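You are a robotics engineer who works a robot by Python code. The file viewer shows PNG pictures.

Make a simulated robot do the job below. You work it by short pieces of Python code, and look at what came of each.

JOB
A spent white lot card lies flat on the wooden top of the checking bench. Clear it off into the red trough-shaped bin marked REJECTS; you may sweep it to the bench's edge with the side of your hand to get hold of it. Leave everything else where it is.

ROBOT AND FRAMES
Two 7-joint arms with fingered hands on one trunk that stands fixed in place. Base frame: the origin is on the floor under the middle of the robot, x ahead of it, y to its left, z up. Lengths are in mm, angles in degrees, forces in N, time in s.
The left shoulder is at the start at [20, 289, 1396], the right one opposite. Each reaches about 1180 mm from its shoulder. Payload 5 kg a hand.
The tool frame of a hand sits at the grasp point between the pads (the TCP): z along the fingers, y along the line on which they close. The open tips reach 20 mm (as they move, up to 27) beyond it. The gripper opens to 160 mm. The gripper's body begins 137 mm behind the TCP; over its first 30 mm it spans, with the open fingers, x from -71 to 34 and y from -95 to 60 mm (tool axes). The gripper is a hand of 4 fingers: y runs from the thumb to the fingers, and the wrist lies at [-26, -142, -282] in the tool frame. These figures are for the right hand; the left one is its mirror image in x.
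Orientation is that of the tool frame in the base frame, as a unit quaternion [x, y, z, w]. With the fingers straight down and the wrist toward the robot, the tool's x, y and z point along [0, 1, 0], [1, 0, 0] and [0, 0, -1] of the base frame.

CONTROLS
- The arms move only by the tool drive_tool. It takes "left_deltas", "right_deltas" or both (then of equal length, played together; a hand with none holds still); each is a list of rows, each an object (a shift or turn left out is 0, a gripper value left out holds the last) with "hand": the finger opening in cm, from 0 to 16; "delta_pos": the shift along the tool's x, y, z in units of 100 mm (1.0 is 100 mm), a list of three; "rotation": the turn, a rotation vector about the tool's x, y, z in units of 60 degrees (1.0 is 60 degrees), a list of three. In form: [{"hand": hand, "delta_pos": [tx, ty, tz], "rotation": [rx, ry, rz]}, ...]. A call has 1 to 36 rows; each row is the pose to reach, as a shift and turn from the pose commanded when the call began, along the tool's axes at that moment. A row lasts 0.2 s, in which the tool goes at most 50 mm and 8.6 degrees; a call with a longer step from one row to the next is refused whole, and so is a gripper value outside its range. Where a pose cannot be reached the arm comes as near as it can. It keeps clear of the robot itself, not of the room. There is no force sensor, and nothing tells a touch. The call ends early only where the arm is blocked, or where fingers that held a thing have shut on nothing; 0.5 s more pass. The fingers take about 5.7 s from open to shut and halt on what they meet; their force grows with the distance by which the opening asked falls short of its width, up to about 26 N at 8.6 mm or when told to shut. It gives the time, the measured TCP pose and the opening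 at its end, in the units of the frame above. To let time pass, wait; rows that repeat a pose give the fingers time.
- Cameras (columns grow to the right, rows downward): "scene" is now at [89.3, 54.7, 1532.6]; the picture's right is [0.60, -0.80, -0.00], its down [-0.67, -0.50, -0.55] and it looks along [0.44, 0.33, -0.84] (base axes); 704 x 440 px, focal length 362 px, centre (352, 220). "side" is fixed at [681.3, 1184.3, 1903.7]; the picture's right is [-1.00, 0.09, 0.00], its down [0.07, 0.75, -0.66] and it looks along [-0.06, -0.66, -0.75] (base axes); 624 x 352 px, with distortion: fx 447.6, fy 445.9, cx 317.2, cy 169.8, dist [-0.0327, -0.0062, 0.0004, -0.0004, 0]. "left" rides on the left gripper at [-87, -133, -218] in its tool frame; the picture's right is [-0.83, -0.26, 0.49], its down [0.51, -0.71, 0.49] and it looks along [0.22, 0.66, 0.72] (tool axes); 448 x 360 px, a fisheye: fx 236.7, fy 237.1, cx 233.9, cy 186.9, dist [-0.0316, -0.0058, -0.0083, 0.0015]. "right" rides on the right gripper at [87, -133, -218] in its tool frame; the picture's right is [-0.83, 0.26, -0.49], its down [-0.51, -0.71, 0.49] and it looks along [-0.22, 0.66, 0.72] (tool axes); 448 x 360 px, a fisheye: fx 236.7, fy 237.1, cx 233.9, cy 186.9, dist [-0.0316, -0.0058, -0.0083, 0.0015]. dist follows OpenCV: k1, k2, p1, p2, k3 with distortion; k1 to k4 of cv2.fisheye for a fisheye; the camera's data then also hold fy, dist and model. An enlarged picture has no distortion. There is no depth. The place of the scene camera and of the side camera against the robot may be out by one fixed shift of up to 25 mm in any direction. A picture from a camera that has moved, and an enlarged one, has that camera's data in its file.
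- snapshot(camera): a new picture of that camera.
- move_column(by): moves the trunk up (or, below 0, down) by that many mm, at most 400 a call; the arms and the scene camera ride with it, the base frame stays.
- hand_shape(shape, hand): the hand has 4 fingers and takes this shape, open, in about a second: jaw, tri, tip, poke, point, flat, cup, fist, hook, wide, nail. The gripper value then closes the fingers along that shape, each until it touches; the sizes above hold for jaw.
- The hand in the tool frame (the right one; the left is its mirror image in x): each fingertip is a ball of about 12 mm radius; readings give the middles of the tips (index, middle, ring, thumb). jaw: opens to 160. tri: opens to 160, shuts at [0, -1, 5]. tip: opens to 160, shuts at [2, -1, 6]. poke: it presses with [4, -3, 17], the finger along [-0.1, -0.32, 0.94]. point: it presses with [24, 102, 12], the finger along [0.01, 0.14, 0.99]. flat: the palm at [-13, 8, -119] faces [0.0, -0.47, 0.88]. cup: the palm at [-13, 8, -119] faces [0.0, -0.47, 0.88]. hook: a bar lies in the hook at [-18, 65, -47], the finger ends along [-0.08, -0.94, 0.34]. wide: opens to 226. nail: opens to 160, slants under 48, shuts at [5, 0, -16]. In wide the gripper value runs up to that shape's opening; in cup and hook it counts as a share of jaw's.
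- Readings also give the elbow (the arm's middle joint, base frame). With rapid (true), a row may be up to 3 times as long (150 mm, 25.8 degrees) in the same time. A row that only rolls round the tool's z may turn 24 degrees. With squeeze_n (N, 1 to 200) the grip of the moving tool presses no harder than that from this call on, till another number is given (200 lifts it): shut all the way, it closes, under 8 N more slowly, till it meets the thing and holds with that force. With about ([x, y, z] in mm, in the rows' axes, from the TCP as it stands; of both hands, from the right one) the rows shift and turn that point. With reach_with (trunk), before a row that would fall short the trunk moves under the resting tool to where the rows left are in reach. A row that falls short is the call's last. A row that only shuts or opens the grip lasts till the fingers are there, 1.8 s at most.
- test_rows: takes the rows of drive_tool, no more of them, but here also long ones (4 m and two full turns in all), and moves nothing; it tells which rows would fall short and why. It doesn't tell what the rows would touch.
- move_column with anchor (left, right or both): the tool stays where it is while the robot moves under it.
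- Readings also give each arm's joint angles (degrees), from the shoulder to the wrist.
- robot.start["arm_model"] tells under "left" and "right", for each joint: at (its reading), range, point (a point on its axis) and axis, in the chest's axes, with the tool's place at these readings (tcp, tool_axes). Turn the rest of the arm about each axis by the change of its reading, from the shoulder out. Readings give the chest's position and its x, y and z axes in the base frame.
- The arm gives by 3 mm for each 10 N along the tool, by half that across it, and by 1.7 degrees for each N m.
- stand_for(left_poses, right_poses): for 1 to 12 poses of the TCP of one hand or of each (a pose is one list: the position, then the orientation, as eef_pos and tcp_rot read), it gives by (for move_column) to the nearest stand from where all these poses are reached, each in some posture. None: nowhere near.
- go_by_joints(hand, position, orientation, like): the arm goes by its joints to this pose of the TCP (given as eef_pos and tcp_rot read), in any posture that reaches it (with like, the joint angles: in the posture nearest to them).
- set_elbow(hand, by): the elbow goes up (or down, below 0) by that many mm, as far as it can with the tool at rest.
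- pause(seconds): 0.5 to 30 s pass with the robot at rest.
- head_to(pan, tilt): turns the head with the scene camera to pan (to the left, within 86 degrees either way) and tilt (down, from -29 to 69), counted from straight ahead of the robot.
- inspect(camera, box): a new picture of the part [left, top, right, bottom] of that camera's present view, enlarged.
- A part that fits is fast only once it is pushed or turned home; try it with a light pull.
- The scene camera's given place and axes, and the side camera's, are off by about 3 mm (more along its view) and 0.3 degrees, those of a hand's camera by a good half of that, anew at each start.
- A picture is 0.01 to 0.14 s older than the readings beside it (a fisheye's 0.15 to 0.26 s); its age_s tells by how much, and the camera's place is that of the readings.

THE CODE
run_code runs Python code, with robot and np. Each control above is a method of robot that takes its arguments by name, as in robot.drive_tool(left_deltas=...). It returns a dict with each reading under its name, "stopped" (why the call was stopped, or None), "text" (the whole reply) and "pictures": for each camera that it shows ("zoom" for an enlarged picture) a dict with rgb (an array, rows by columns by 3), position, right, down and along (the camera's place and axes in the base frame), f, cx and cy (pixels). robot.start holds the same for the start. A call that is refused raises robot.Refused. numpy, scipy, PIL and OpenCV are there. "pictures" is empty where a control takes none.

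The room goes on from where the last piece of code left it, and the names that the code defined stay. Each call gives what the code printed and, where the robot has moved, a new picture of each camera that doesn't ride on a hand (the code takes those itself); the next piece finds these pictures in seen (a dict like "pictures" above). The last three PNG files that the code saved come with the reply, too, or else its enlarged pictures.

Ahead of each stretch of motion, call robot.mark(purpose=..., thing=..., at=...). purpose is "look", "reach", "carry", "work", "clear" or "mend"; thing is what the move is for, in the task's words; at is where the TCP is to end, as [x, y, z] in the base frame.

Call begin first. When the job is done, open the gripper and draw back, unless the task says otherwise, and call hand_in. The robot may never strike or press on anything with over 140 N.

Request:
begin()

```text
The code runs in /workdir/runs/start0.
t: 0.0
left_eef_pos: [552.6, 620.3, 1234.1]
left_tcp_rot: [0.707, 0.707, 0.0, 0.0]
left_gripper_width: 159.5
left_shape: jaw
left_fingertips: [[-10.4, 90.6, 5.1], [18.6, 91.9, 6.8], [48.3, 92.9, 0.1], [-0.1, -93.0, 2.8]]
left_joint angles: [148.6, 2.4, -52.8, 112.9, -98.5, 47.8, 75.2]
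left_elbow: [267.0, 334.0, 1768.0]
right_eef_pos: [732.4, 18.0, 1179.9]
right_tcp_rot: [0.707, 0.707, -0.001, -0.001]
right_gripper_width: 159.5
right_shape: jaw
right_fingertips: [[11.4, 91.3, 5.7], [-18.1, 91.6, 6.0], [-48.1, 92.7, -0.3], [0.2, -93.2, 3.1]]
right_joint angles: [130.4, 6.1, 46.6, 95.8, 88.6, 46.7, -90.9]
right_elbow: [377.5, -313.4, 1665.0]
trunk travel left (down, up): [-398.0, 292.0]
chest position: [9.6, 3.5, 1395.5]
chest axes: [[1.0, 0.0, -0.0074], [0.0, 1.0, -0.0027], [0.0074, 0.0027, 1.0]]
head pan, tilt: [36.6, 56.4]
at 0 s; pictures: scene, side
```

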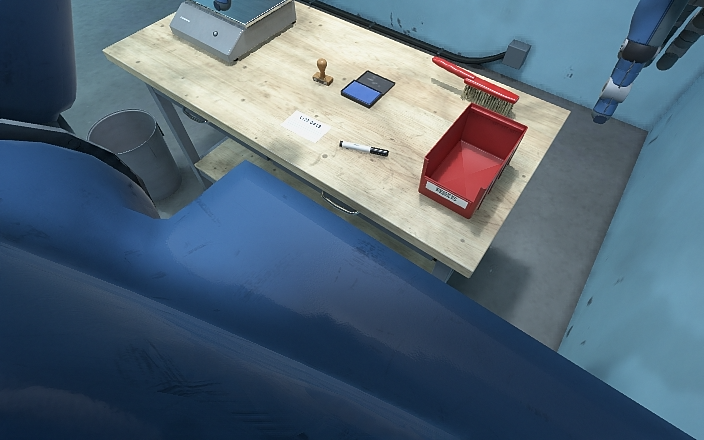

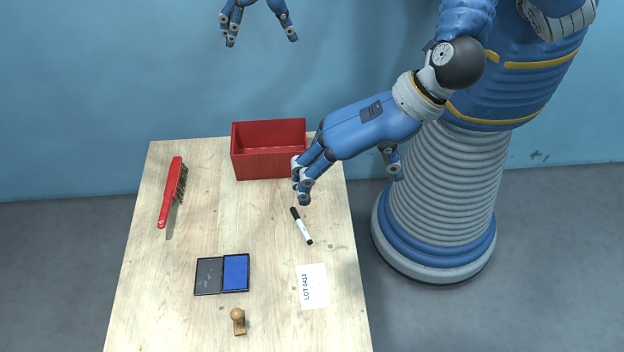

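```python
import numpy as np, json
from PIL import Image
print(robot.start.keys())
print(robot.start['arm_model'])
S=robot.start['pictures']
for k,v in S.items(): print(k,{a:b for a,b in v.items() if a!='rgb'})
z1=robot.inspect(camera='scene',box=[250,85,400,185])
z2=robot.inspect(camera='side',box=[270,230,400,330])
z3=robot.inspect(camera='scene',box=[390,80,570,290])
for z in (z1,z2,z3): print({a:b for a,b in z['pictures']['zoom'].items() if a!='rgb'}, z['pictures']['zoom']['rgb'].shape)
```

```text
dict_keys(['stopped', 'text', 't', 'left_eef_pos', 'left_tcp_rot', 'left_gripper_width', 'left_shape', 'left_fingertips', 'left_joint angles', 'left_elbow', 'right_eef_pos', 'right_tcp_rot', 'right_gripper_width', 'right_shape', 'right_fingertips', 'right_joint angles', 'right_elbow', 'trunk travel left (down, up)', 'chest position', 'chest axes', 'head pan, tilt', 'pictures', 'arm_model'])
{'left': {'at': [148.63, 2.43, -52.83, 112.87, -98.52, 47.81, 75.17], 'range': [[-66.0, 170.0], [-23.0, 147.0], [-147.0, 147.0], [2.0, 144.0], [-164.0, 164.0], [-115.0, 115.0], [-172.0, 172.0]], 'point': [[9.7, 204.4, 1.6], [9.7, 285.2, 1.8], [78.7, 290.6, 116.8], [256.9, 330.7, 373.3], [314.6, 437.7, 311.1], [388.0, 639.5, 130.3], [421.7, 639.7, 86.9]], 'axis': [[0.0, -1.0, -0.0027], [-0.8576, -0.0014, 0.5143], [-0.5139, -0.04, -0.8569], [-0.6966, 0.6025, 0.3896], [-0.2617, -0.7189, 0.6439], [-0.7639, -0.2535, -0.5935], [-0.6128, -0.0033, 0.7902]], 'slides': [False, False, False, False, False, False, False], 'tcp': [534.4, 614.3, -149.7], 'tool_axes': [[0.0001, 1.0, 0.0042], [0.9999, -0.0001, 0.0139], [0.0139, 0.0042, -0.9999]]}, 'right': {'at': [130.36, 6.14, 46.57, 95.85, 88.61, 46.73, -90.87], 'range': [[-66.0, 170.0], [-23.0, 147.0], [-147.0, 147.0], [2.0, 144.0], [-164.0, 164.0],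 [-115.0, 115.0], [-172.0, 172.0]], 'point': [[9.7, -212.1, 0.4], [9.7, -292.9, 0.2], [110.7, -307.5, 87.3], [364.0, -316.4, 274.3], [448.4, -221.1, 224.8], [568.6, -16.0, 75.5], [602.3, -15.8, 32.1]], 'axis': [[0.0, -1.0, -0.0027], [0.6531, 0.0021, -0.7573], [0.7529, -0.1086, 0.6491], [-0.4187, 0.6819, 0.5998], [0.4284, 0.7307, -0.5316], [-0.7904, 0.0178, -0.6124], [0.6125, 0.0038, -0.7904]], 'slides': [False, False, False, False, False, False, False], 'tcp': [714.8, 11.7, -204.3], 'tool_axes': [[-0.0002, 1.0, 0.0046], [0.9999, 0.0002, 0.0135], [0.0135, 0.0046, -0.9999]]}}
scene {'position': array([  89.3,   54.7, 1532.6]), 'right': array([ 0.5969, -0.8023, -0.0022]), 'down': array([-0.6722, -0.4986, -0.5474]), 'along': array([ 0.4381,  0.3282, -0.8369]), 'f': 362.2, 'cx': 352.0, 'cy': 220.0, 'age_s': 0.086}
right {'position': array([ 602. ,  106.5, 1397.8]), 'right': array([ 0.2598, -0.8341,  0.4866]), 'down': array([-0.709 , -0.5068, -0.4903]), 'along': array([ 0.6555, -0.2176, -0.7231]), 'f': 236.7, 'cx': 233.9, 'cy': 186.9, 'fy': 237.1, 'dist': array([-0.0316, -0.0058, -0.0083,  0.0015]), 'model': 'fisheye', 'age_s': 0.167}
left {'position': array([ 418.6,  533.3, 1451.4]), 'right': array([-0.2612, -0.8348, -0.4845]), 'down': array([-0.7094,  0.5064, -0.4901]), 'along': array([ 0.6546,  0.2156, -0.7246]), 'f': 236.7, 'cx': 233.9, 'cy': 186.9, 'fy': 237.1, 'dist': array([-0.0316, -0.0058, -0.0083,  0.0015]), 'model': 'fisheye', 'age_s': 0.236}
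side {'position': array([ 681.3, 1184.3, 1903.7]), 'right': array([-0.9961,  0.0879,  0.    ]), 'down': array([ 0.0658,  0.7461, -0.6625]), 'along': array([-0.0582, -0.66  , -0.749 ]), 'f': 447.6, 'cx': 317.2, 'cy': 169.8, 'fy': 445.9, 'dist': array([-0.0327, -0.0062,  0.0004, -0.0004,  0.    ]), 'model': 'radial', 'age_s': 0.07}
{'position': array([  89.3,   54.7, 1532.6]), 'right': array([ 0.5969, -0.8023, -0.0022]), 'down': array([-0.6722, -0.4986, -0.5474]), 'along': array([ 0.4381,  0.3282, -0.8369]), 'f': 1593.5, 'cx': 470.8, 'cy': 594.0, 'age_s': 0.086} (440, 704, 3)
{'position': array([ 681.3, 1184.3, 1903.7]), 'right': array([-0.9961,  0.0879,  0.    ]), 'down': array([ 0.0658,  0.7461, -0.6625]), 'along': array([-0.0582, -0.66  , -0.749 ]), 'f': 1548.1, 'cx': 249.8, 'cy': -209.1, 'age_s': 0.07} (350, 624, 3)
{'position': array([  89.3,   54.7, 1532.6]), 'right': array([ 0.5969, -0.8023, -0.0022]), 'down': array([-0.6722, -0.4986, -0.5474]), 'along': array([ 0.4381,  0.3282, -0.8369]), 'f': 758.8, 'cx': 83.8, 'cy': 293.3, 'age_s': 0.086} (440, 704, 3)
at 0 s; pictures: 002_zoom.png, 003_zoom.png, 004_zoom.png
```

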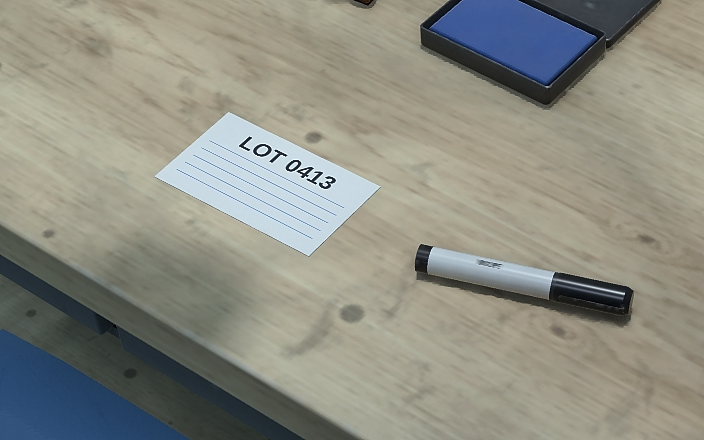

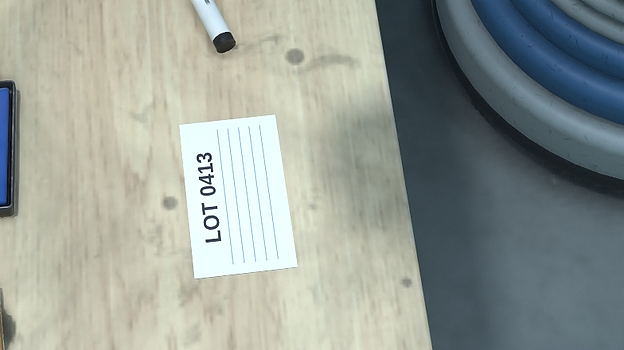

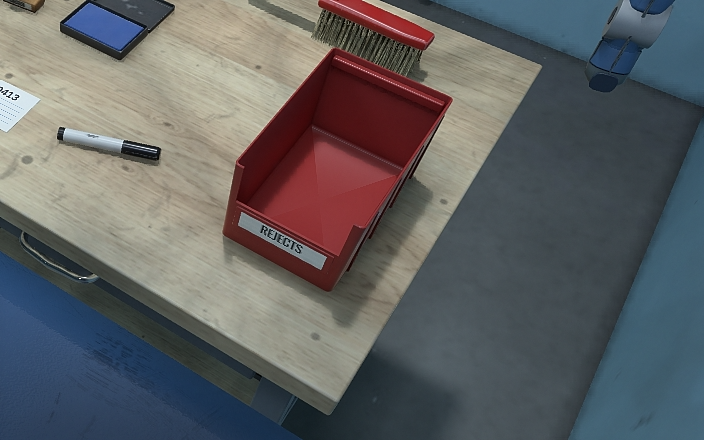

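```python
import cv2
from scipy.spatial.transform import Rotation as Rot
def ray(c,u,v):
    f=c['f']; fy=c.get('fy',f)
    K=np.array([[f,0,c['cx']],[0,fy,c['cy']],[0,0,1.]])
    p=np.array([[[u,v]]],float)
    m=c.get('model')
    if m=='fisheye': q=cv2.fisheye.undistortPoints(p,K,np.array(c['dist'],float))[0,0]
    elif m=='radial': q=cv2.undistortPoints(p,K,np.array(c['dist'],float))[0,0]
    else: q=np.array([(u-c['cx'])/f,(v-c['cy'])/fy])
    d=q[0]*np.array(c['right'])+q[1]*np.array(c['down'])+np.array(c['along'])
    return np.array(c['position'],float), d/np.linalg.norm(d)
def proj(c,P):
    P=np.atleast_2d(np.array(P,float))-c['position']
    Q=np.c_[P@c['right'],P@c['down'],P@c['along']]
    f=c['f']; fy=c.get('fy',f)
    K=np.array([[f,0,c['cx']],[0,fy,c['cy']],[0,0,1.]])
    m=c.get('model')
    if m=='fisheye': return cv2.fisheye.projectPoints(Q[:,None,:].copy(),np.zeros(3),np.zeros(3),K,np.array(c['dist'],float))[0][:,0]
    return cv2.projectPoints(Q,np.zeros(3),np.zeros(3),K,np.array(c['dist'],float) if m=='radial' else None)[0][:,0]
def tri(*rays):
    A=np.zeros((3,3));b=np.zeros(3)
    for o,d in rays:
        M=np.eye(3)-np.outer(d,d);A+=M;b+=M@o
    p=np.linalg.solve(A,b)
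    return p,[np.linalg.norm(np.cross(p-o,d)) for o,d in rays]
def onz(c,u,v,z):
    o,d=ray(c,u,v); return o+d*(z-o[2])/d[2]
np.set_printoptions(precision=1,suppress=True)
Z1,Z2,Z3=[z['pictures']['zoom'] for z in (z1,z2,z3)]
for a,b in [((228.5,112),(194.5,278)),((381,186.5),(179.5,124.5)),((310,256),(275,114.5)),((155,176.5),(297.5,266.5)),((352,313),(295,56)),((313,137),(170,203)),((48,234),(406,283))]:
    print(tri(ray(Z1,*a),ray(Z2,*b)))
L0=robot.snapshot(camera='left')['pictures']['left']
R0=robot.snapshot(camera='right')['pictures']['right']
Image.fromarray(L0['rgb']).resize((1344,1080),Image.BICUBIC).save('l.png')
Image.fromarray(R0['rgb']).resize((1344,1080),Image.BICUBIC).save('r.png')
```

```text
(array([678.8, 697.4, 814.9]), [np.float64(0.44422797286535187), np.float64(0.4442279728653202)])
(array([682.7, 570.3, 815.4]), [np.float64(0.12344306055880916), np.float64(0.12344306055857382)])
(array([607.2, 567.6, 815.1]), [np.float64(0.3570719795991151), np.float64(0.3570719795991564)])
(array([602.9, 694.8, 814.7]), [np.float64(0.145857805467675), np.float64(0.14585780546776078)])
(array([585.4, 515.9, 815.4]), [np.float64(0.07796563102594455), np.float64(0.07796563102588337)])
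(array([693.6, 636.2, 814.7]), [np.float64(0.33947872386876365), np.float64(0.3394787238688232)])
(array([524.7, 714.1, 813.7]), [np.float64(0.06679496173073209), np.float64(0.06679496173049163)])
at 0 s; pictures: l.png, r.png
```

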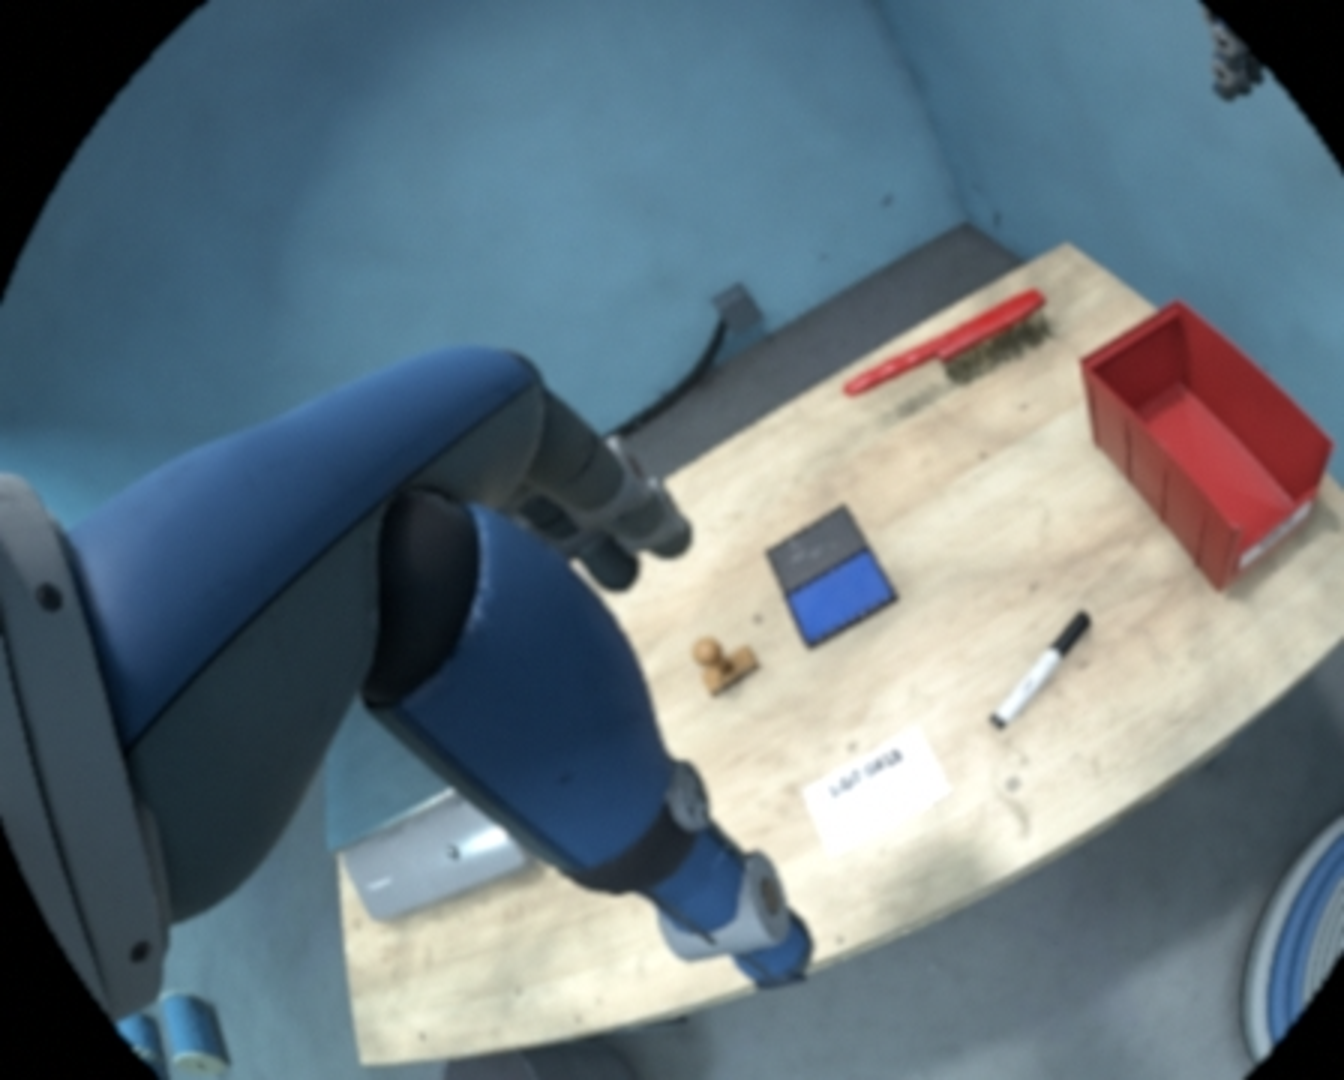

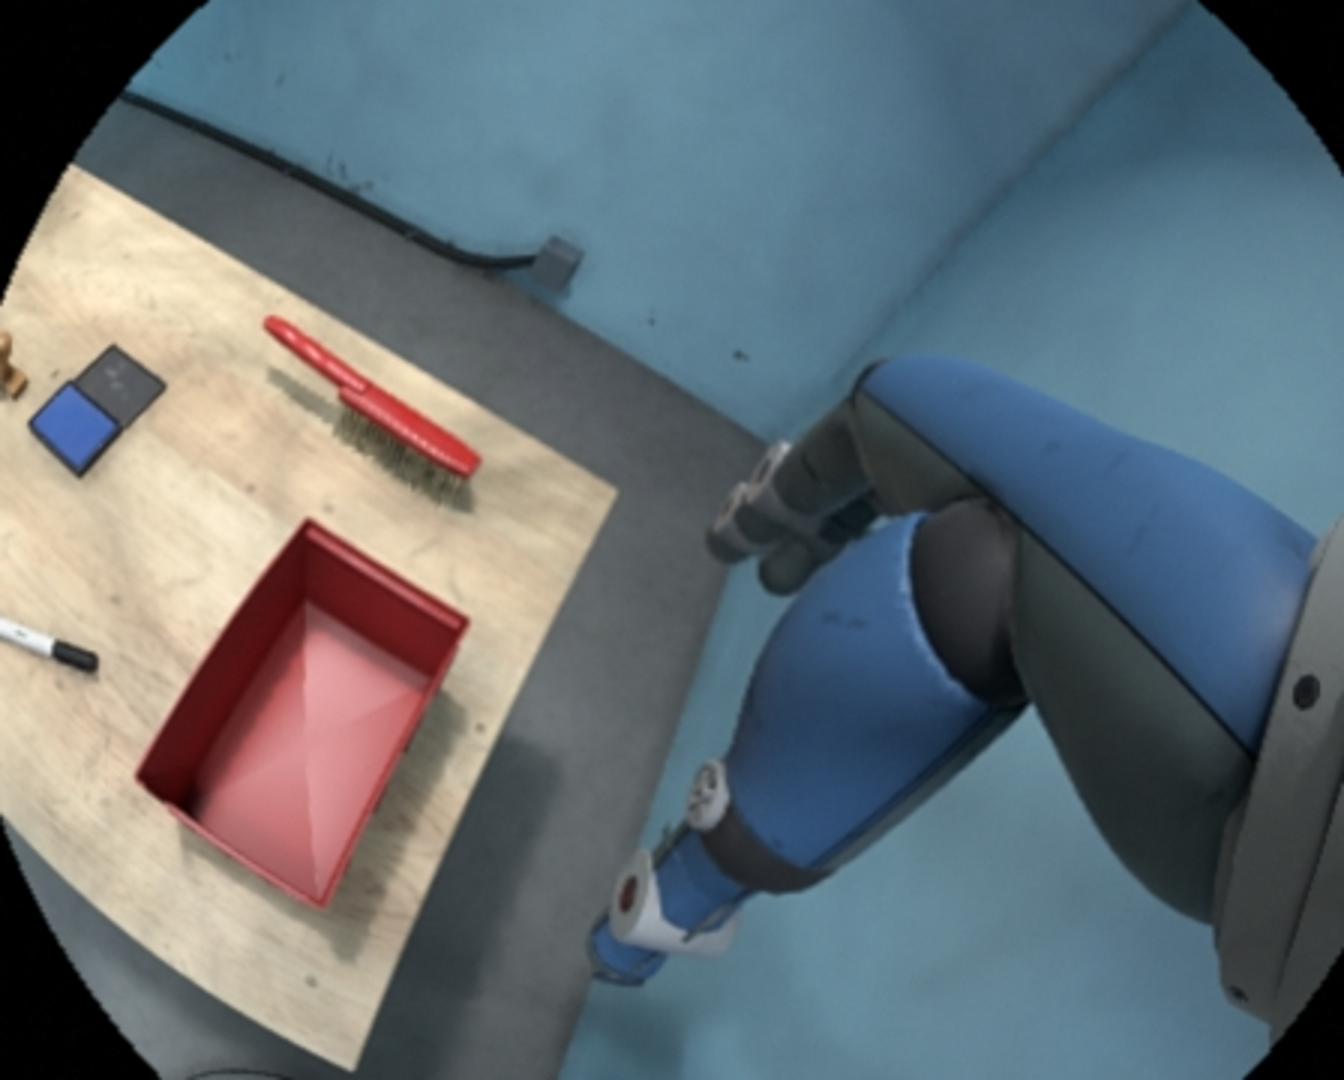

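```python
def insp(cam,box,name=None,scale=2):
    z=robot.inspect(camera=cam,box=box)['pictures']['zoom']
    if name:
        im=Image.fromarray(z['rgb']); im.resize((im.width*scale,im.height*scale),Image.BICUBIC).save(name)
    return z
La=insp('left',[250,190,390,320],'a.png')
Lb=insp('left',[240,120,380,250],'b.png')
Ra=insp('right',[0,100,130,240],'c.png')
for z in (La,Lb,Ra): print({a:b for a,b in z.items() if a!='rgb'})
```

```text
{'position': array([ 418.6,  533.3, 1451.4]), 'right': array([-0.3, -0.8, -0.5]), 'down': array([-0.7,  0.5, -0.5]), 'along': array([ 0.7,  0.2, -0.7]), 'f': 507.6, 'cx': -34.7, 'cy': 15.0, 'age_s': 0.236}
{'position': array([ 418.6,  533.3, 1451.4]), 'right': array([-0.3, -0.8, -0.5]), 'down': array([-0.7,  0.5, -0.5]), 'along': array([ 0.7,  0.2, -0.7]), 'f': 617.3, 'cx': -16.2, 'cy': 230.2, 'age_s': 0.236}
{'position': array([ 602. ,  106.5, 1397.8]), 'right': array([ 0.3, -0.8,  0.5]), 'down': array([-0.7, -0.5, -0.5]), 'along': array([ 0.7, -0.2, -0.7]), 'f': 175.8, 'cx': 376.7, 'cy': 376.7, 'age_s': 0.167}
at 0 s; pictures: a.png, b.png, c.png
```

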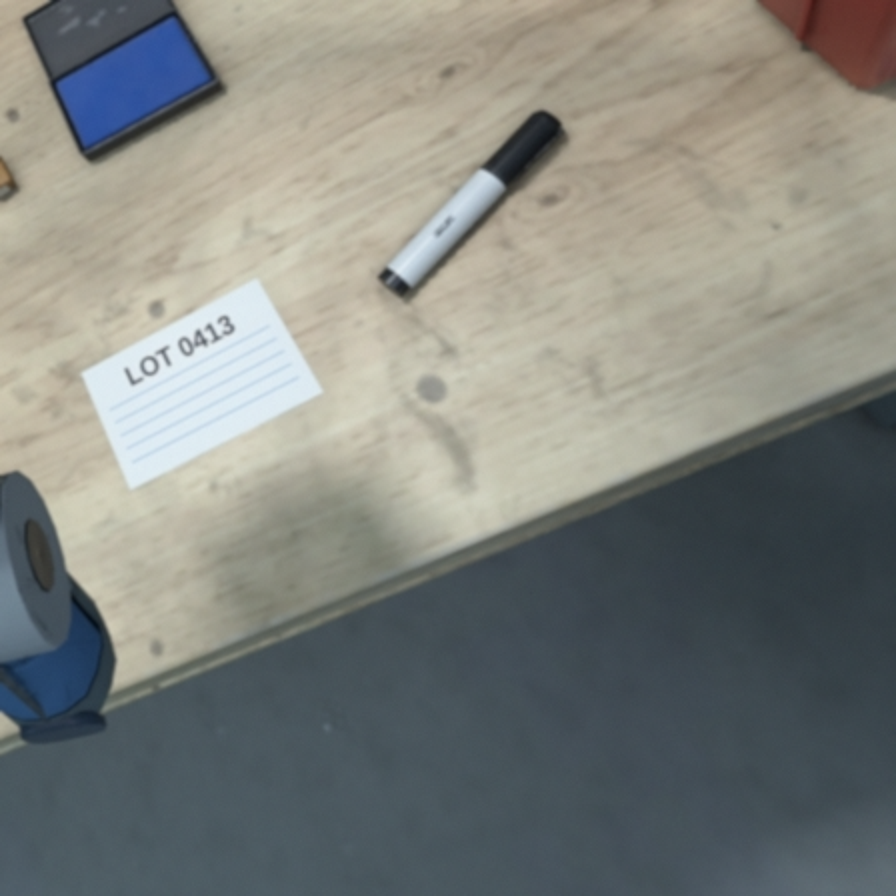

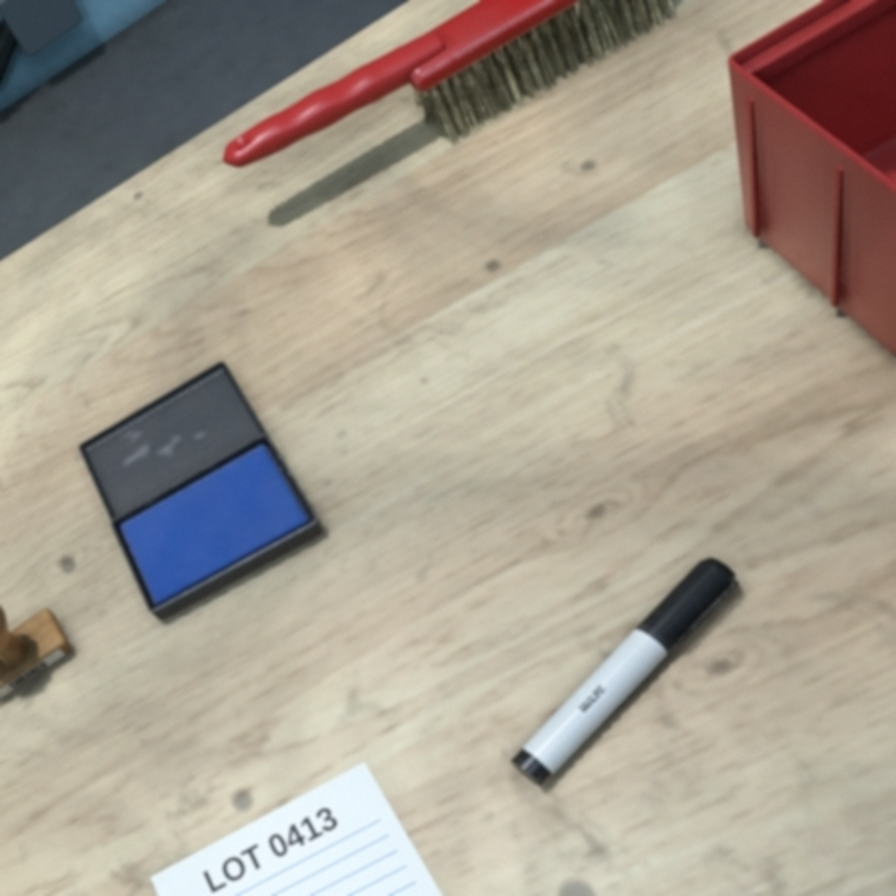

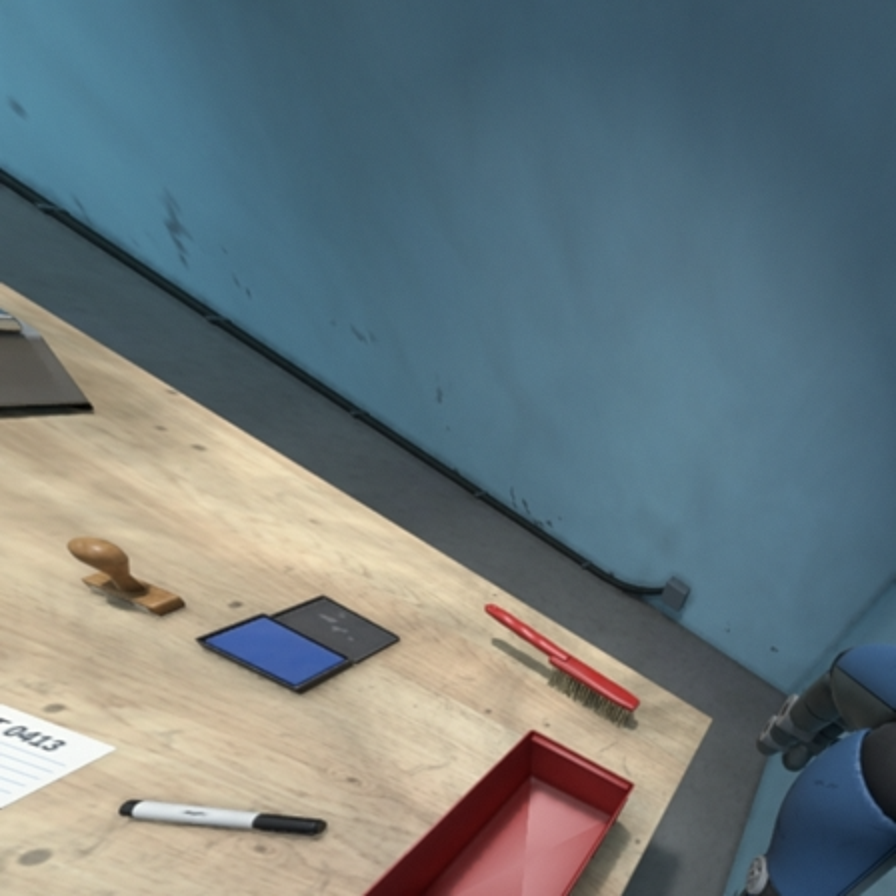

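```python
h=lambda u,v:(u/2,v/2)
for a,b in [((258,279),(115,748)),((157,309),(53,707.5)),((431,388),(35,857)),((13,115),(235,604))]:
    print(tri(ray(La,*h(*a)),ray(Ra,*h(*b))))
for a,b in [((222,363),(400,638)),((80,447),(325,596))]:
    print(tri(ray(Lb,*h(*a)),ray(Ra,*h(*b))))
for z in (800,810,815,820,830):
    C=np.array([onz(La,*h(*p),z) for p in [(81,374),(258,279),(323,392),(132,489)]])
    print(z,C[:,:2].ravel(),np.linalg.norm(C-np.roll(C,1,0),axis=1))
Sa=insp('scene',[130,70,330,230],'a.png')
Sb=insp('scene',[280,150,490,300],'b.png')
Sc=insp('side',[215,100,365,200],'c.png')
```

```text
(array([671.1, 578.5, 818. ]), [np.float64(1.6460127987196633), np.float64(1.6460127987198399)])
(array([683.1, 644.4, 816.9]), [np.float64(1.2127117993680743), np.float64(1.2127117993681995)])
(array([574.3, 524.1, 815.3]), [np.float64(1.4605031904434467), np.float64(1.4605031904431656)])
(array([871.1, 683.3, 818.2]), [np.float64(0.7787938382327761), np.float64(0.7787938382330429)])
(array([944.2, 536.3, 823.3]), [np.float64(0.47013053880399214), np.float64(0.4701305388037657)])
(array([945.6, 644. , 822.4]), [np.float64(0.7241048605927622), np.float64(0.7241048605925698)])
800 [672.8 711.7 676.5 579.2 598.8 577.4 594.9 707.6] [ 78.  132.5  77.7 130.3]
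810 [668.9 708.9 672.6 578.5 596.1 576.7 592.2 705. ] [ 76.8 130.4  76.5 128.3]
815 [666.9 707.5 670.6 578.2 594.7 576.3 590.8 703.6] [ 76.2 129.4  75.9 127.3]
820 [665.  706.2 668.6 577.8 593.3 576.  589.5 702.3] [ 75.6 128.4  75.3 126.3]
830 [661.1 703.4 664.6 577.1 590.5 575.3 586.7 699.6] [ 74.4 126.4  74.1 124.3]
at 0 s; pictures: a.png, b.png, c.png
```

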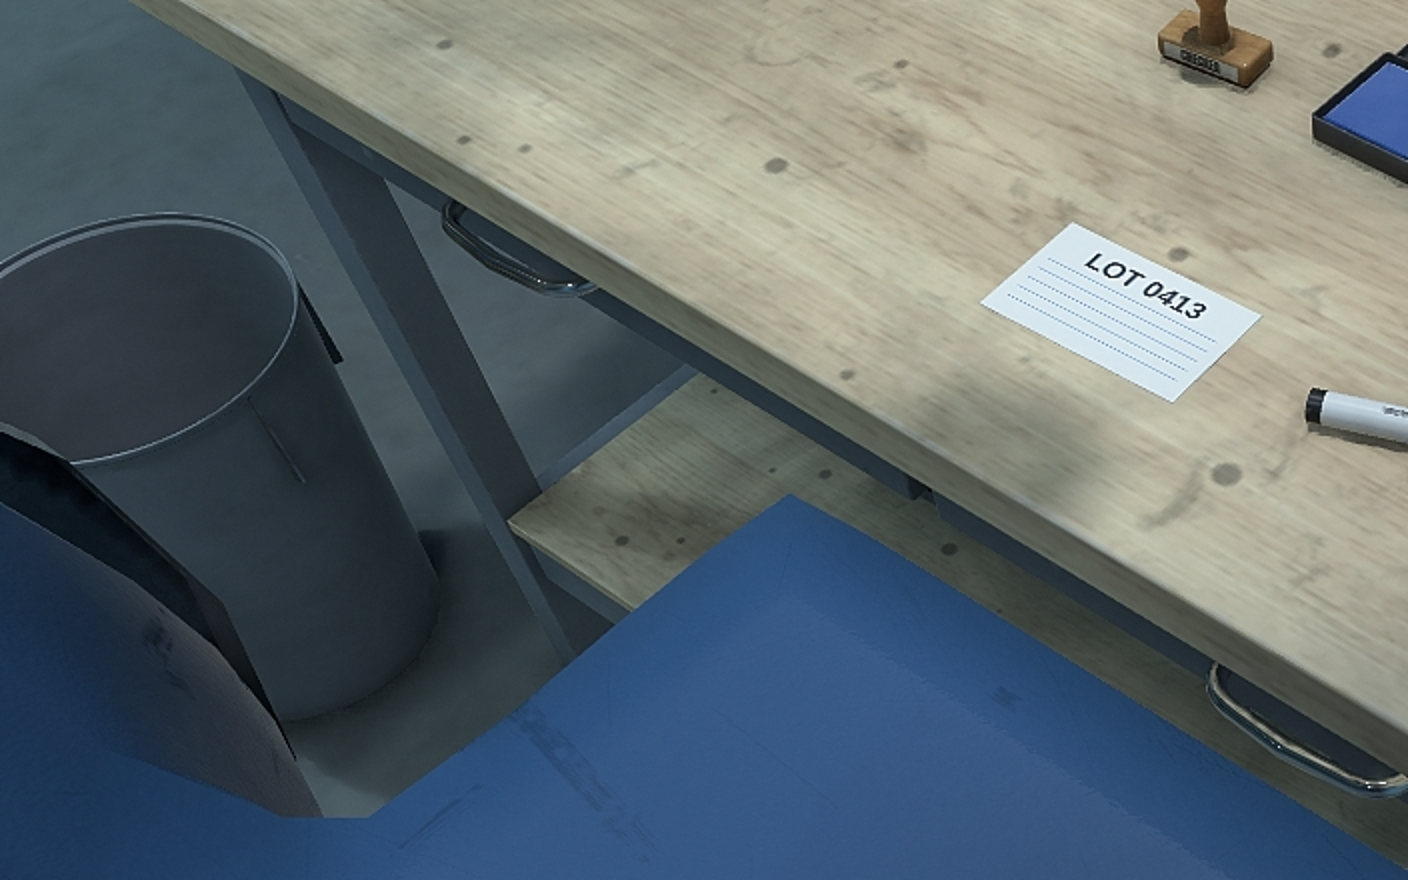

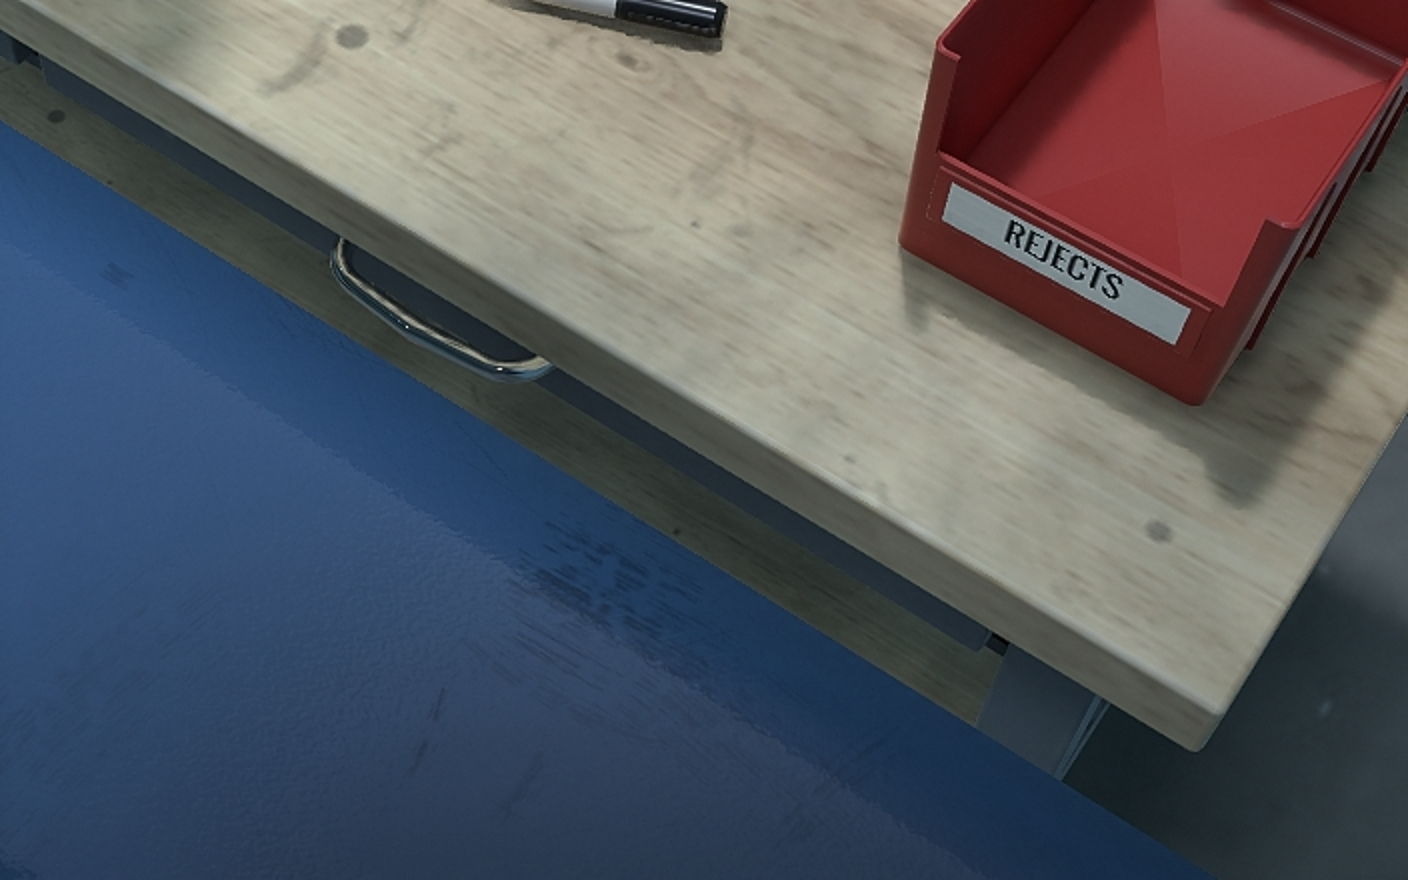

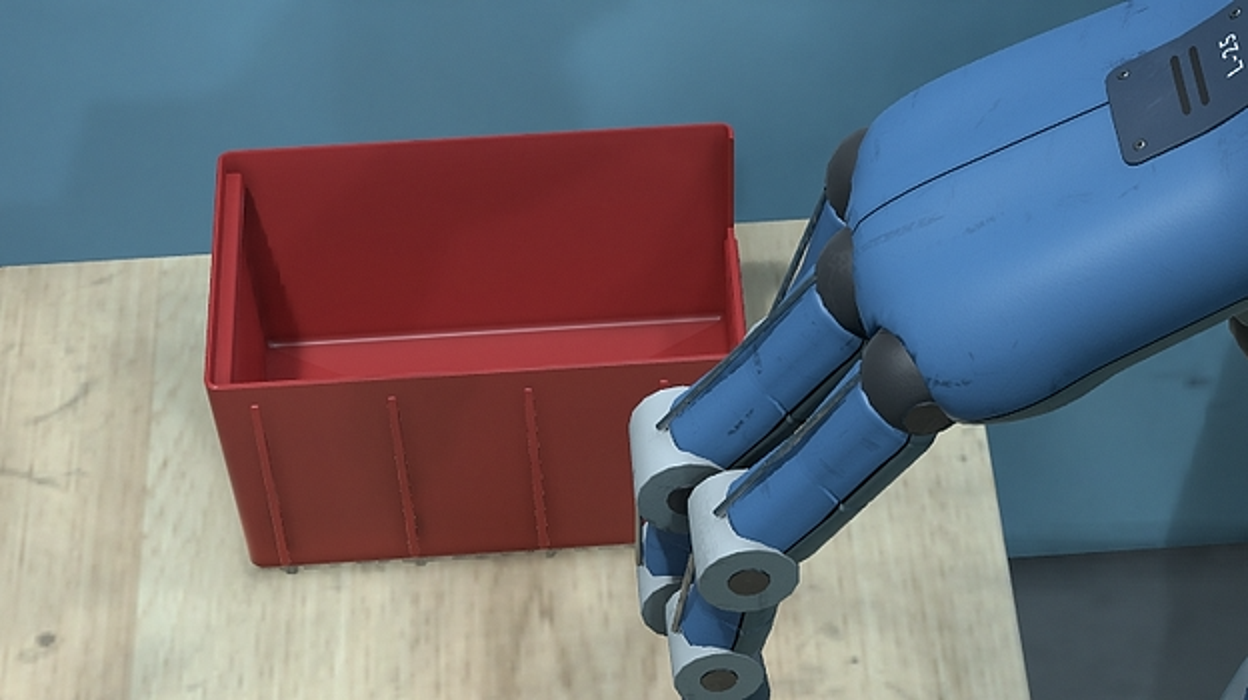

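```python
SH=np.array([-11.5,8.3,2.0])
print('edge side',[onz(Z2,*p,815)+SH for p in [(376,0),(404,180),(431,348)]])
print('edge left',[onz(La,*h(*p),817) for p in [(130,686),(450,553),(880,373)]])
print('edge scene',[onz(Sb,*h(*p),815)+SH for p in [(330,185),(800,460),(1218,715)]])
c=onz(Sb,*h(1218,715),815)
for dz in (30,40,45,50): print(dz,proj(Sb,c-[0,0,dz])*2)
print('bin')
for a,b in [((334,48),(207,385)),((452,97),(220,154))]:
    print(tri(ray(Z3,*a),ray(Sc,*h(*b))))
print(tri(ray(Sb,*h(1298,228)),ray(Sc,*h(730,125))))
print(onz(Sb,*h(938,42),940),onz(Sb,*h(902,245),815),onz(Sb,*h(1198,405),815))
print('marker',onz(La,*h(393,283),826),onz(La,*h(548,120),826))
print('stamp',onz(Sa,*h(1245,88),815)+SH,onz(Sa,*h(1160,55),815)+SH)
print('pad',onz(La,*h(90,160),817),onz(La,*h(224,90),817))
# handles assuming x=490
for c_,p in [(Sa,(447,225)),(Sa,(560,293)),(Sb,(337,270)),(Sb,(510,378)),(Sa,(925,497))]:
    o,d=ray(c_,*h(*p))
    print([o+d*(x-o[0])/d[0]+SH for x in (490,510,530)])
print(robot.start['text'])
Sd=insp('side',[280,60,470,220],'a.png')
Se=insp('side',[200,0,320,60],'b.png')
Sf=insp('scene',[560,0,704,130],'c.png')
```

```text
edge side [array([500.3, 475.8, 817. ]), array([502.3, 641.2, 817. ]), array([503.2, 772.3, 817. ])]
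edge left [array([499.5, 744.8, 817. ]), array([499.1, 558.9, 817. ]), array([499.2, 347.2, 817. ])]
edge scene [array([500.7, 477.1, 817. ]), array([503.2, 238. , 817. ]), array([501.3,  54.8, 817. ])]
30 [[1196.2  748.7]]
40 [[1189.2  759.5]]
45 [[1185.8  764.8]]
50 [[1182.4  770. ]]
bin
(array([856.9, 255.8, 939.8]), [np.float64(2.1181753000429793), np.float64(2.118175300042812)])
(array([857.1, 111.6, 941.4]), [np.float64(1.610898935003111), np.float64(1.6108989350030831)])
(array([625.4, 109.9, 941.2]), [np.float64(0.2641070136929265), np.float64(0.2641070136928857)])
[628.  256.8 940. ] [631.6 252.6 815. ] [632.6 114.7 815. ]
marker [628.8 510.8 826. ] [673.3 387.8 826. ]
stamp [810.8 702.3 817. ] [805.1 760.5 817. ]
pad [802.7 643.  817. ] [800.  536.3 817. ]
[array([ 478.5, 1005. ,  792.9]), array([ 498.5, 1052. ,  755.9]), array([ 518.5, 1099. ,  718.8])]
[array([478.5, 910.3, 794.4]), array([498.5, 952.6, 757.4]), array([518.5, 994.9, 720.5])]
[array([478.5, 457. , 795.3]), array([498.5, 476.7, 758.4]), array([518.5, 496.4, 721.5])]
[array([478.5, 363.3, 794.1]), array([498.5, 378.3, 757.1]), array([518.5, 393.3, 720.1])]
[array([478.5, 635.6, 812.2]), array([498.5, 664.2, 776.1]), array([518.5, 692.8, 740.1])]
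t: 0.0
left_eef_pos: [552.6, 620.3, 1234.1]
left_tcp_rot: [0.707, 0.707, 0.0, 0.0]
left_gripper_width: 159.5
left_shape: jaw
left_fingertips: [[-10.4, 90.6, 5.1], [18.6, 91.9, 6.8], [48.3, 92.9, 0.1], [-0.1, -93.0, 2.8]]
left_joint angles: [148.6, 2.4, -52.8, 112.9, -98.5, 47.8, 75.2]
left_elbow: [267.0, 334.0, 1768.0]
right_eef_pos: [732.4, 18.0, 1179.9]
right_tcp_rot: [0.707, 0.707, -0.001, -0.001]
right_gripper_width: 159.5
right_shape: jaw
right_fingertips: [[11.4, 91.3, 5.7], [-18.1, 91.6, 6.0], [-48.1, 92.7, -0.3], [0.2, -93.2, 3.1]]
right_joint angles: [130.4, 6.1, 46.6, 95.8, 88.6, 46.7, -90.9]
right_elbow: [377.5, -313.4, 1665.0]
trunk travel left (down, up): [-398.0, 292.0]
chest position: [9.6, 3.5, 1395.5]
chest axes: [[1.0, 0.0, -0.0074], [0.0, 1.0, -0.0027], [0.0074, 0.0027, 1.0]]
head pan, tilt: [36.6, 56.4]
at 0 s; pictures: a.png, b.png, c.png
```

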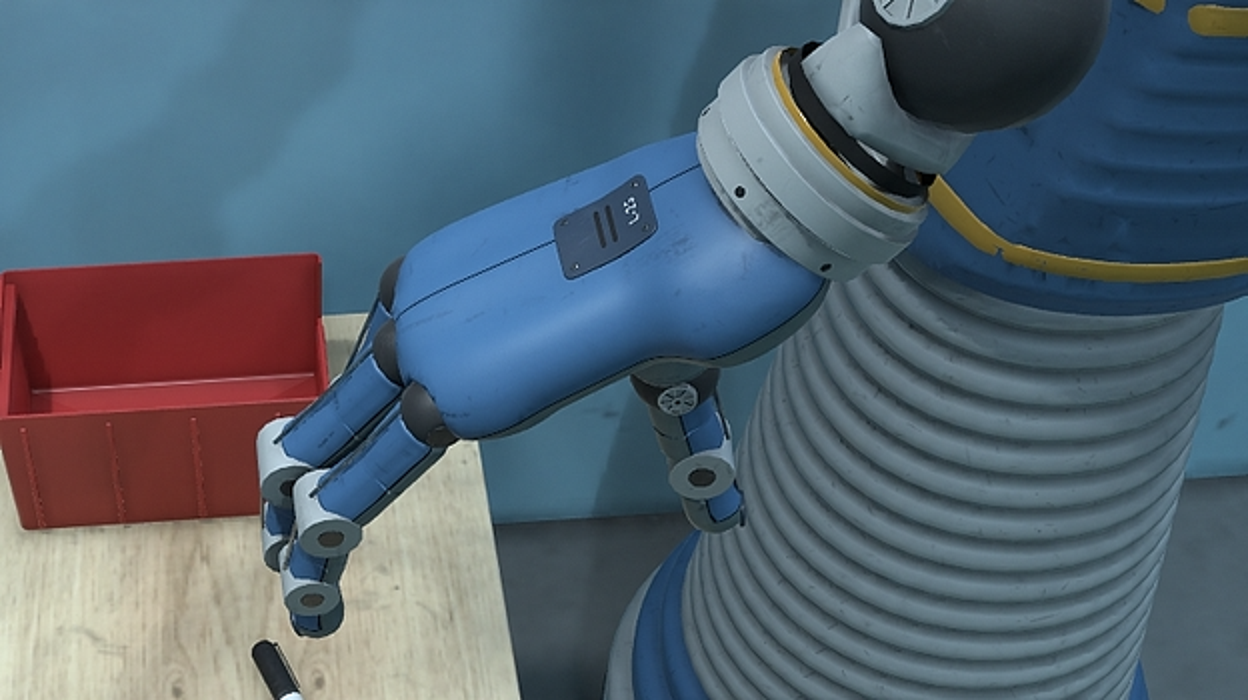

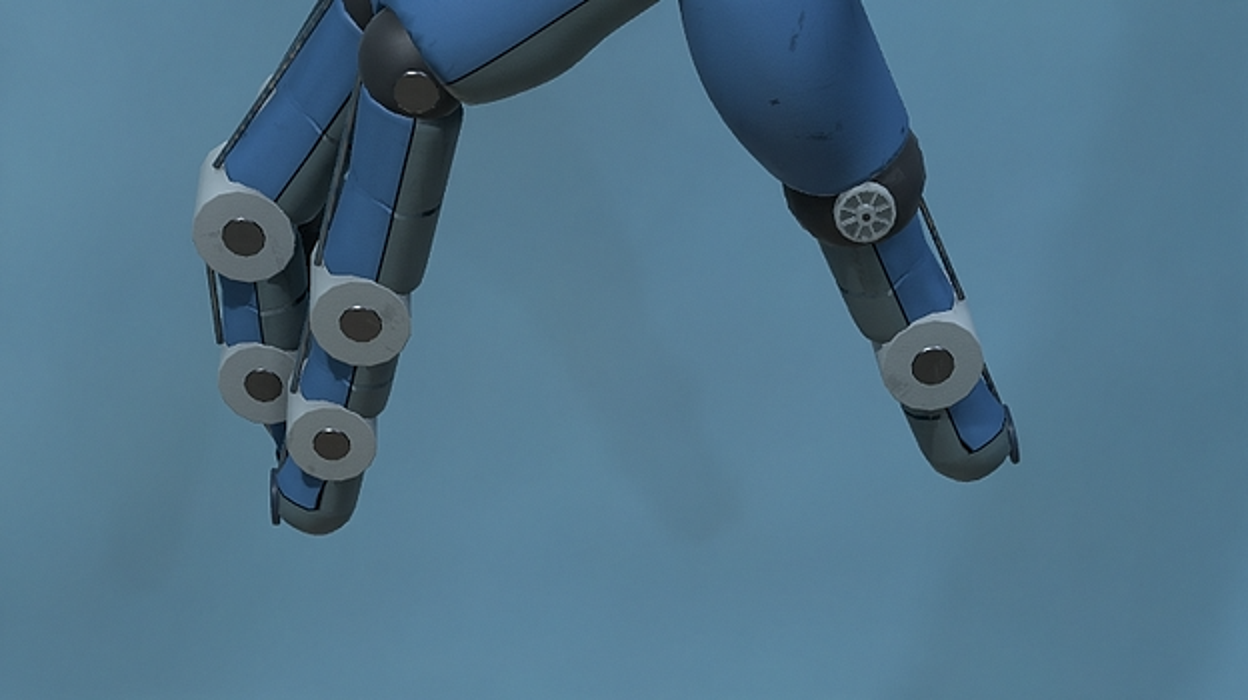

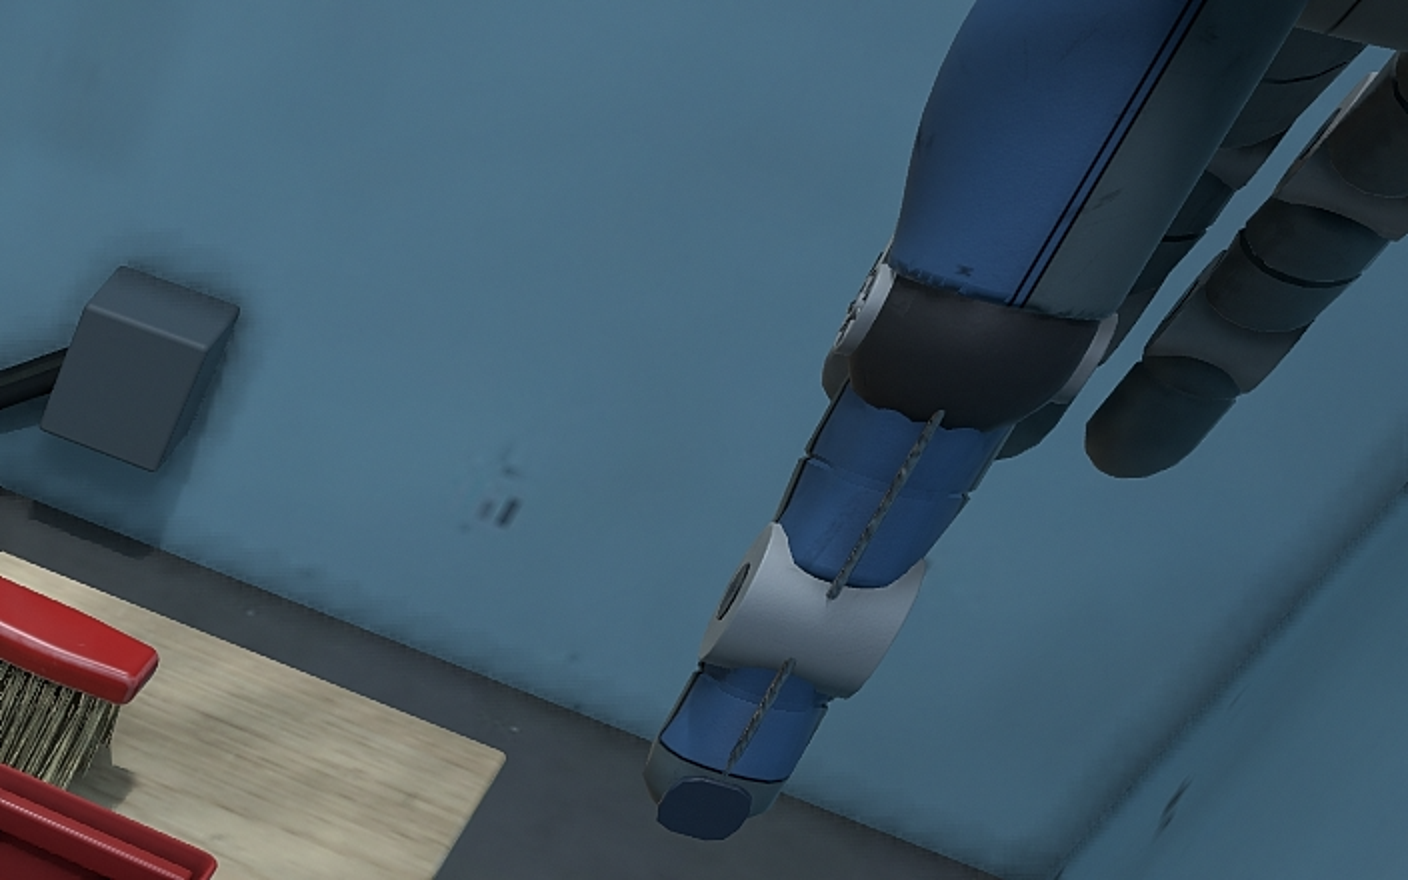

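```python
from scipy.spatial.transform import Slerp
def Rth(th,yaw=0):
    t=np.radians(th)
    M=np.array([[0,1,0],[np.sin(t),0,np.cos(t)],[np.cos(t),0,-np.sin(t)]]).T
    return Rot.from_euler('z',yaw,degrees=True).as_matrix()@M
cmd={'p':np.array(robot.start['left_eef_pos'],float),'R':Rot.from_quat(robot.start['left_tcp_rot']).as_matrix()}
def mkrows(poses):
    rows=[]
    for p,R,w in poses:
        r={'delta_pos':[float(v) for v in cmd['R'].T@(np.array(p)-cmd['p'])/100],
           'rotation':[float(v) for v in np.degrees(Rot.from_matrix(cmd['R'].T@R).as_rotvec())/60]}
        if w is not None: r['hand']=float(w)/10
        rows.append(r)
    return rows
def drive(poses,**k):
    global last
    last=robot.drive_tool(left_deltas=mkrows(poses),**k)
    cmd['p']=np.array(poses[-1][0],float);cmd['R']=poses[-1][1]
    print('stopped:',last['stopped'],'cmd',cmd['p']); print('\n'.join(l for l in last['text'].split('\n') if not l.startswith('right')))
    return last
FT=np.array([4.1,91.2,6.0])
def tcpF(F,th,ft=FT): return np.array(F,float)-Rth(th)@ft
plan=[(tcpF([631,641,854],62),Rth(62),None),(tcpF([631,641,826],62),Rth(62),None),(tcpF([509,641,826],62),Rth(62),None),
      ([486,637,822],Rth(30),None),([486,637,870],Rth(30),None),([600,520,1000],Rth(50,-25),None),([730,195,1040],Rth(90,-90),None),([730,195,895],Rth(90,-90),None)]
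for p in plan: print(np.array(p[0]))
print(robot.test_rows(left_deltas=mkrows(plan))['text'])
print(robot.stand_for(left_poses=[[*map(float,p),*map(float,Rot.from_matrix(R).as_quat())] for p,R,_ in plan])['text'])
```

```text
[547.7 636.9 816.5]
[547.7 636.9 788.5]
[425.7 636.9 788.5]
[486 637 822]
[486 637 870]
[ 600  520 1000]
[ 730  195 1040]
[730 195 895]
every row is in reach
left fingertips at the last pose, as now bent (base frame): [[718.0, 103.0, 891.0], [748.0, 102.0, 890.0], [777.0, 101.0, 896.0], [729.0, 287.0, 893.0]]
by: -100.0
at 0 s; pictures: scene, side
```

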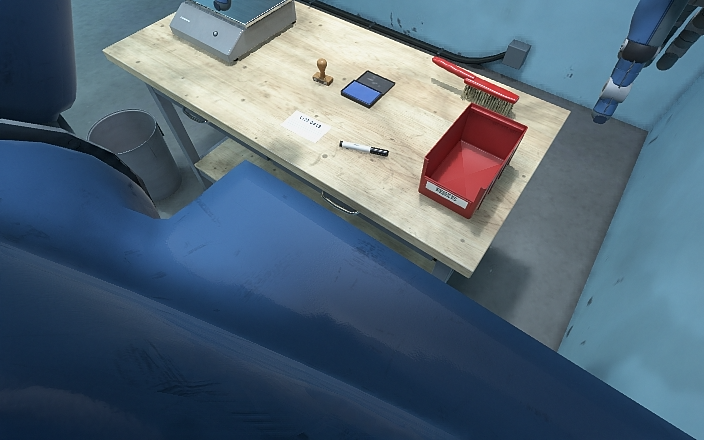

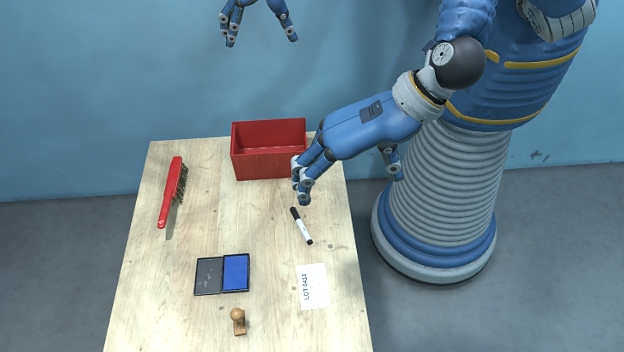

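```python
def ease(n): 
    t=np.arange(1,n+1)/n; return 0.5-0.5*np.cos(np.pi*t)
def line(p1,R1,n,p0=None,R0=None,w=None):
    p0=cmd['p'] if p0 is None else np.array(p0,float); R0=cmd['R'] if R0 is None else R0
    sl=Slerp([0,1],Rot.from_matrix([R0,R1]))
    return [(p0+(np.array(p1)-p0)*s,sl(min(s,1)).as_matrix(),w) for s in ease(n)]
p=tcpF([631,641,854],62)
robot.mark(purpose='reach',thing='white lot card',at=[float(v) for v in tcpF([631,641,826],62)])
r=drive(line(p,Rth(62),16))
L1=robot.snapshot(camera='left')['pictures']['left']
Image.fromarray(L1['rgb']).resize((896,720),Image.BICUBIC).save('a.png')
print(proj(L1,[[631,641,817],[574.3,524.1,817]]))
u,v=proj(L1,[[631,620,817]])[0]
Lc=insp('left',[int(u-75),int(v-75),int(u+75),int(v+75)],'b.png')
Sg=insp('side',[270,240,410,330],'c.png')
```

```text
stopped: None cmd [547.7 636.9 816.5]
t: 4.6
left_eef_pos: [544.7, 636.6, 817.2]
left_tcp_rot: [0.685, 0.687, 0.171, 0.17]
left_gripper_width: 159.6
left_shape: jaw
left_fingertips: [[-10.5, 92.4, 4.5], [18.6, 91.9, 6.8], [48.3, 92.9, 0.1], [-0.1, -93.0, 2.8]]
left_joint angles: [98.7, 43.3, -17.4, 101.6, -46.7, 77.0, 4.2]
left_elbow: [339.0, 605.8, 1412.2]
left joints allow a turn about the tool's z of: [240.0, -270.0]
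trunk travel left (down, up): [-398.0, 292.0]
chest position: [9.6, 6.0, 1395.5]
chest axes: [[1.0, 0.0, -0.0071], [0.0, 1.0, -0.0037], [0.0071, 0.0037, 1.0]]
head pan, tilt: [36.6, 56.4]
[[231.1 205.6]
 [313.4 179. ]]
at 5 s; pictures: scene, side, a.png, b.png, c.png
```

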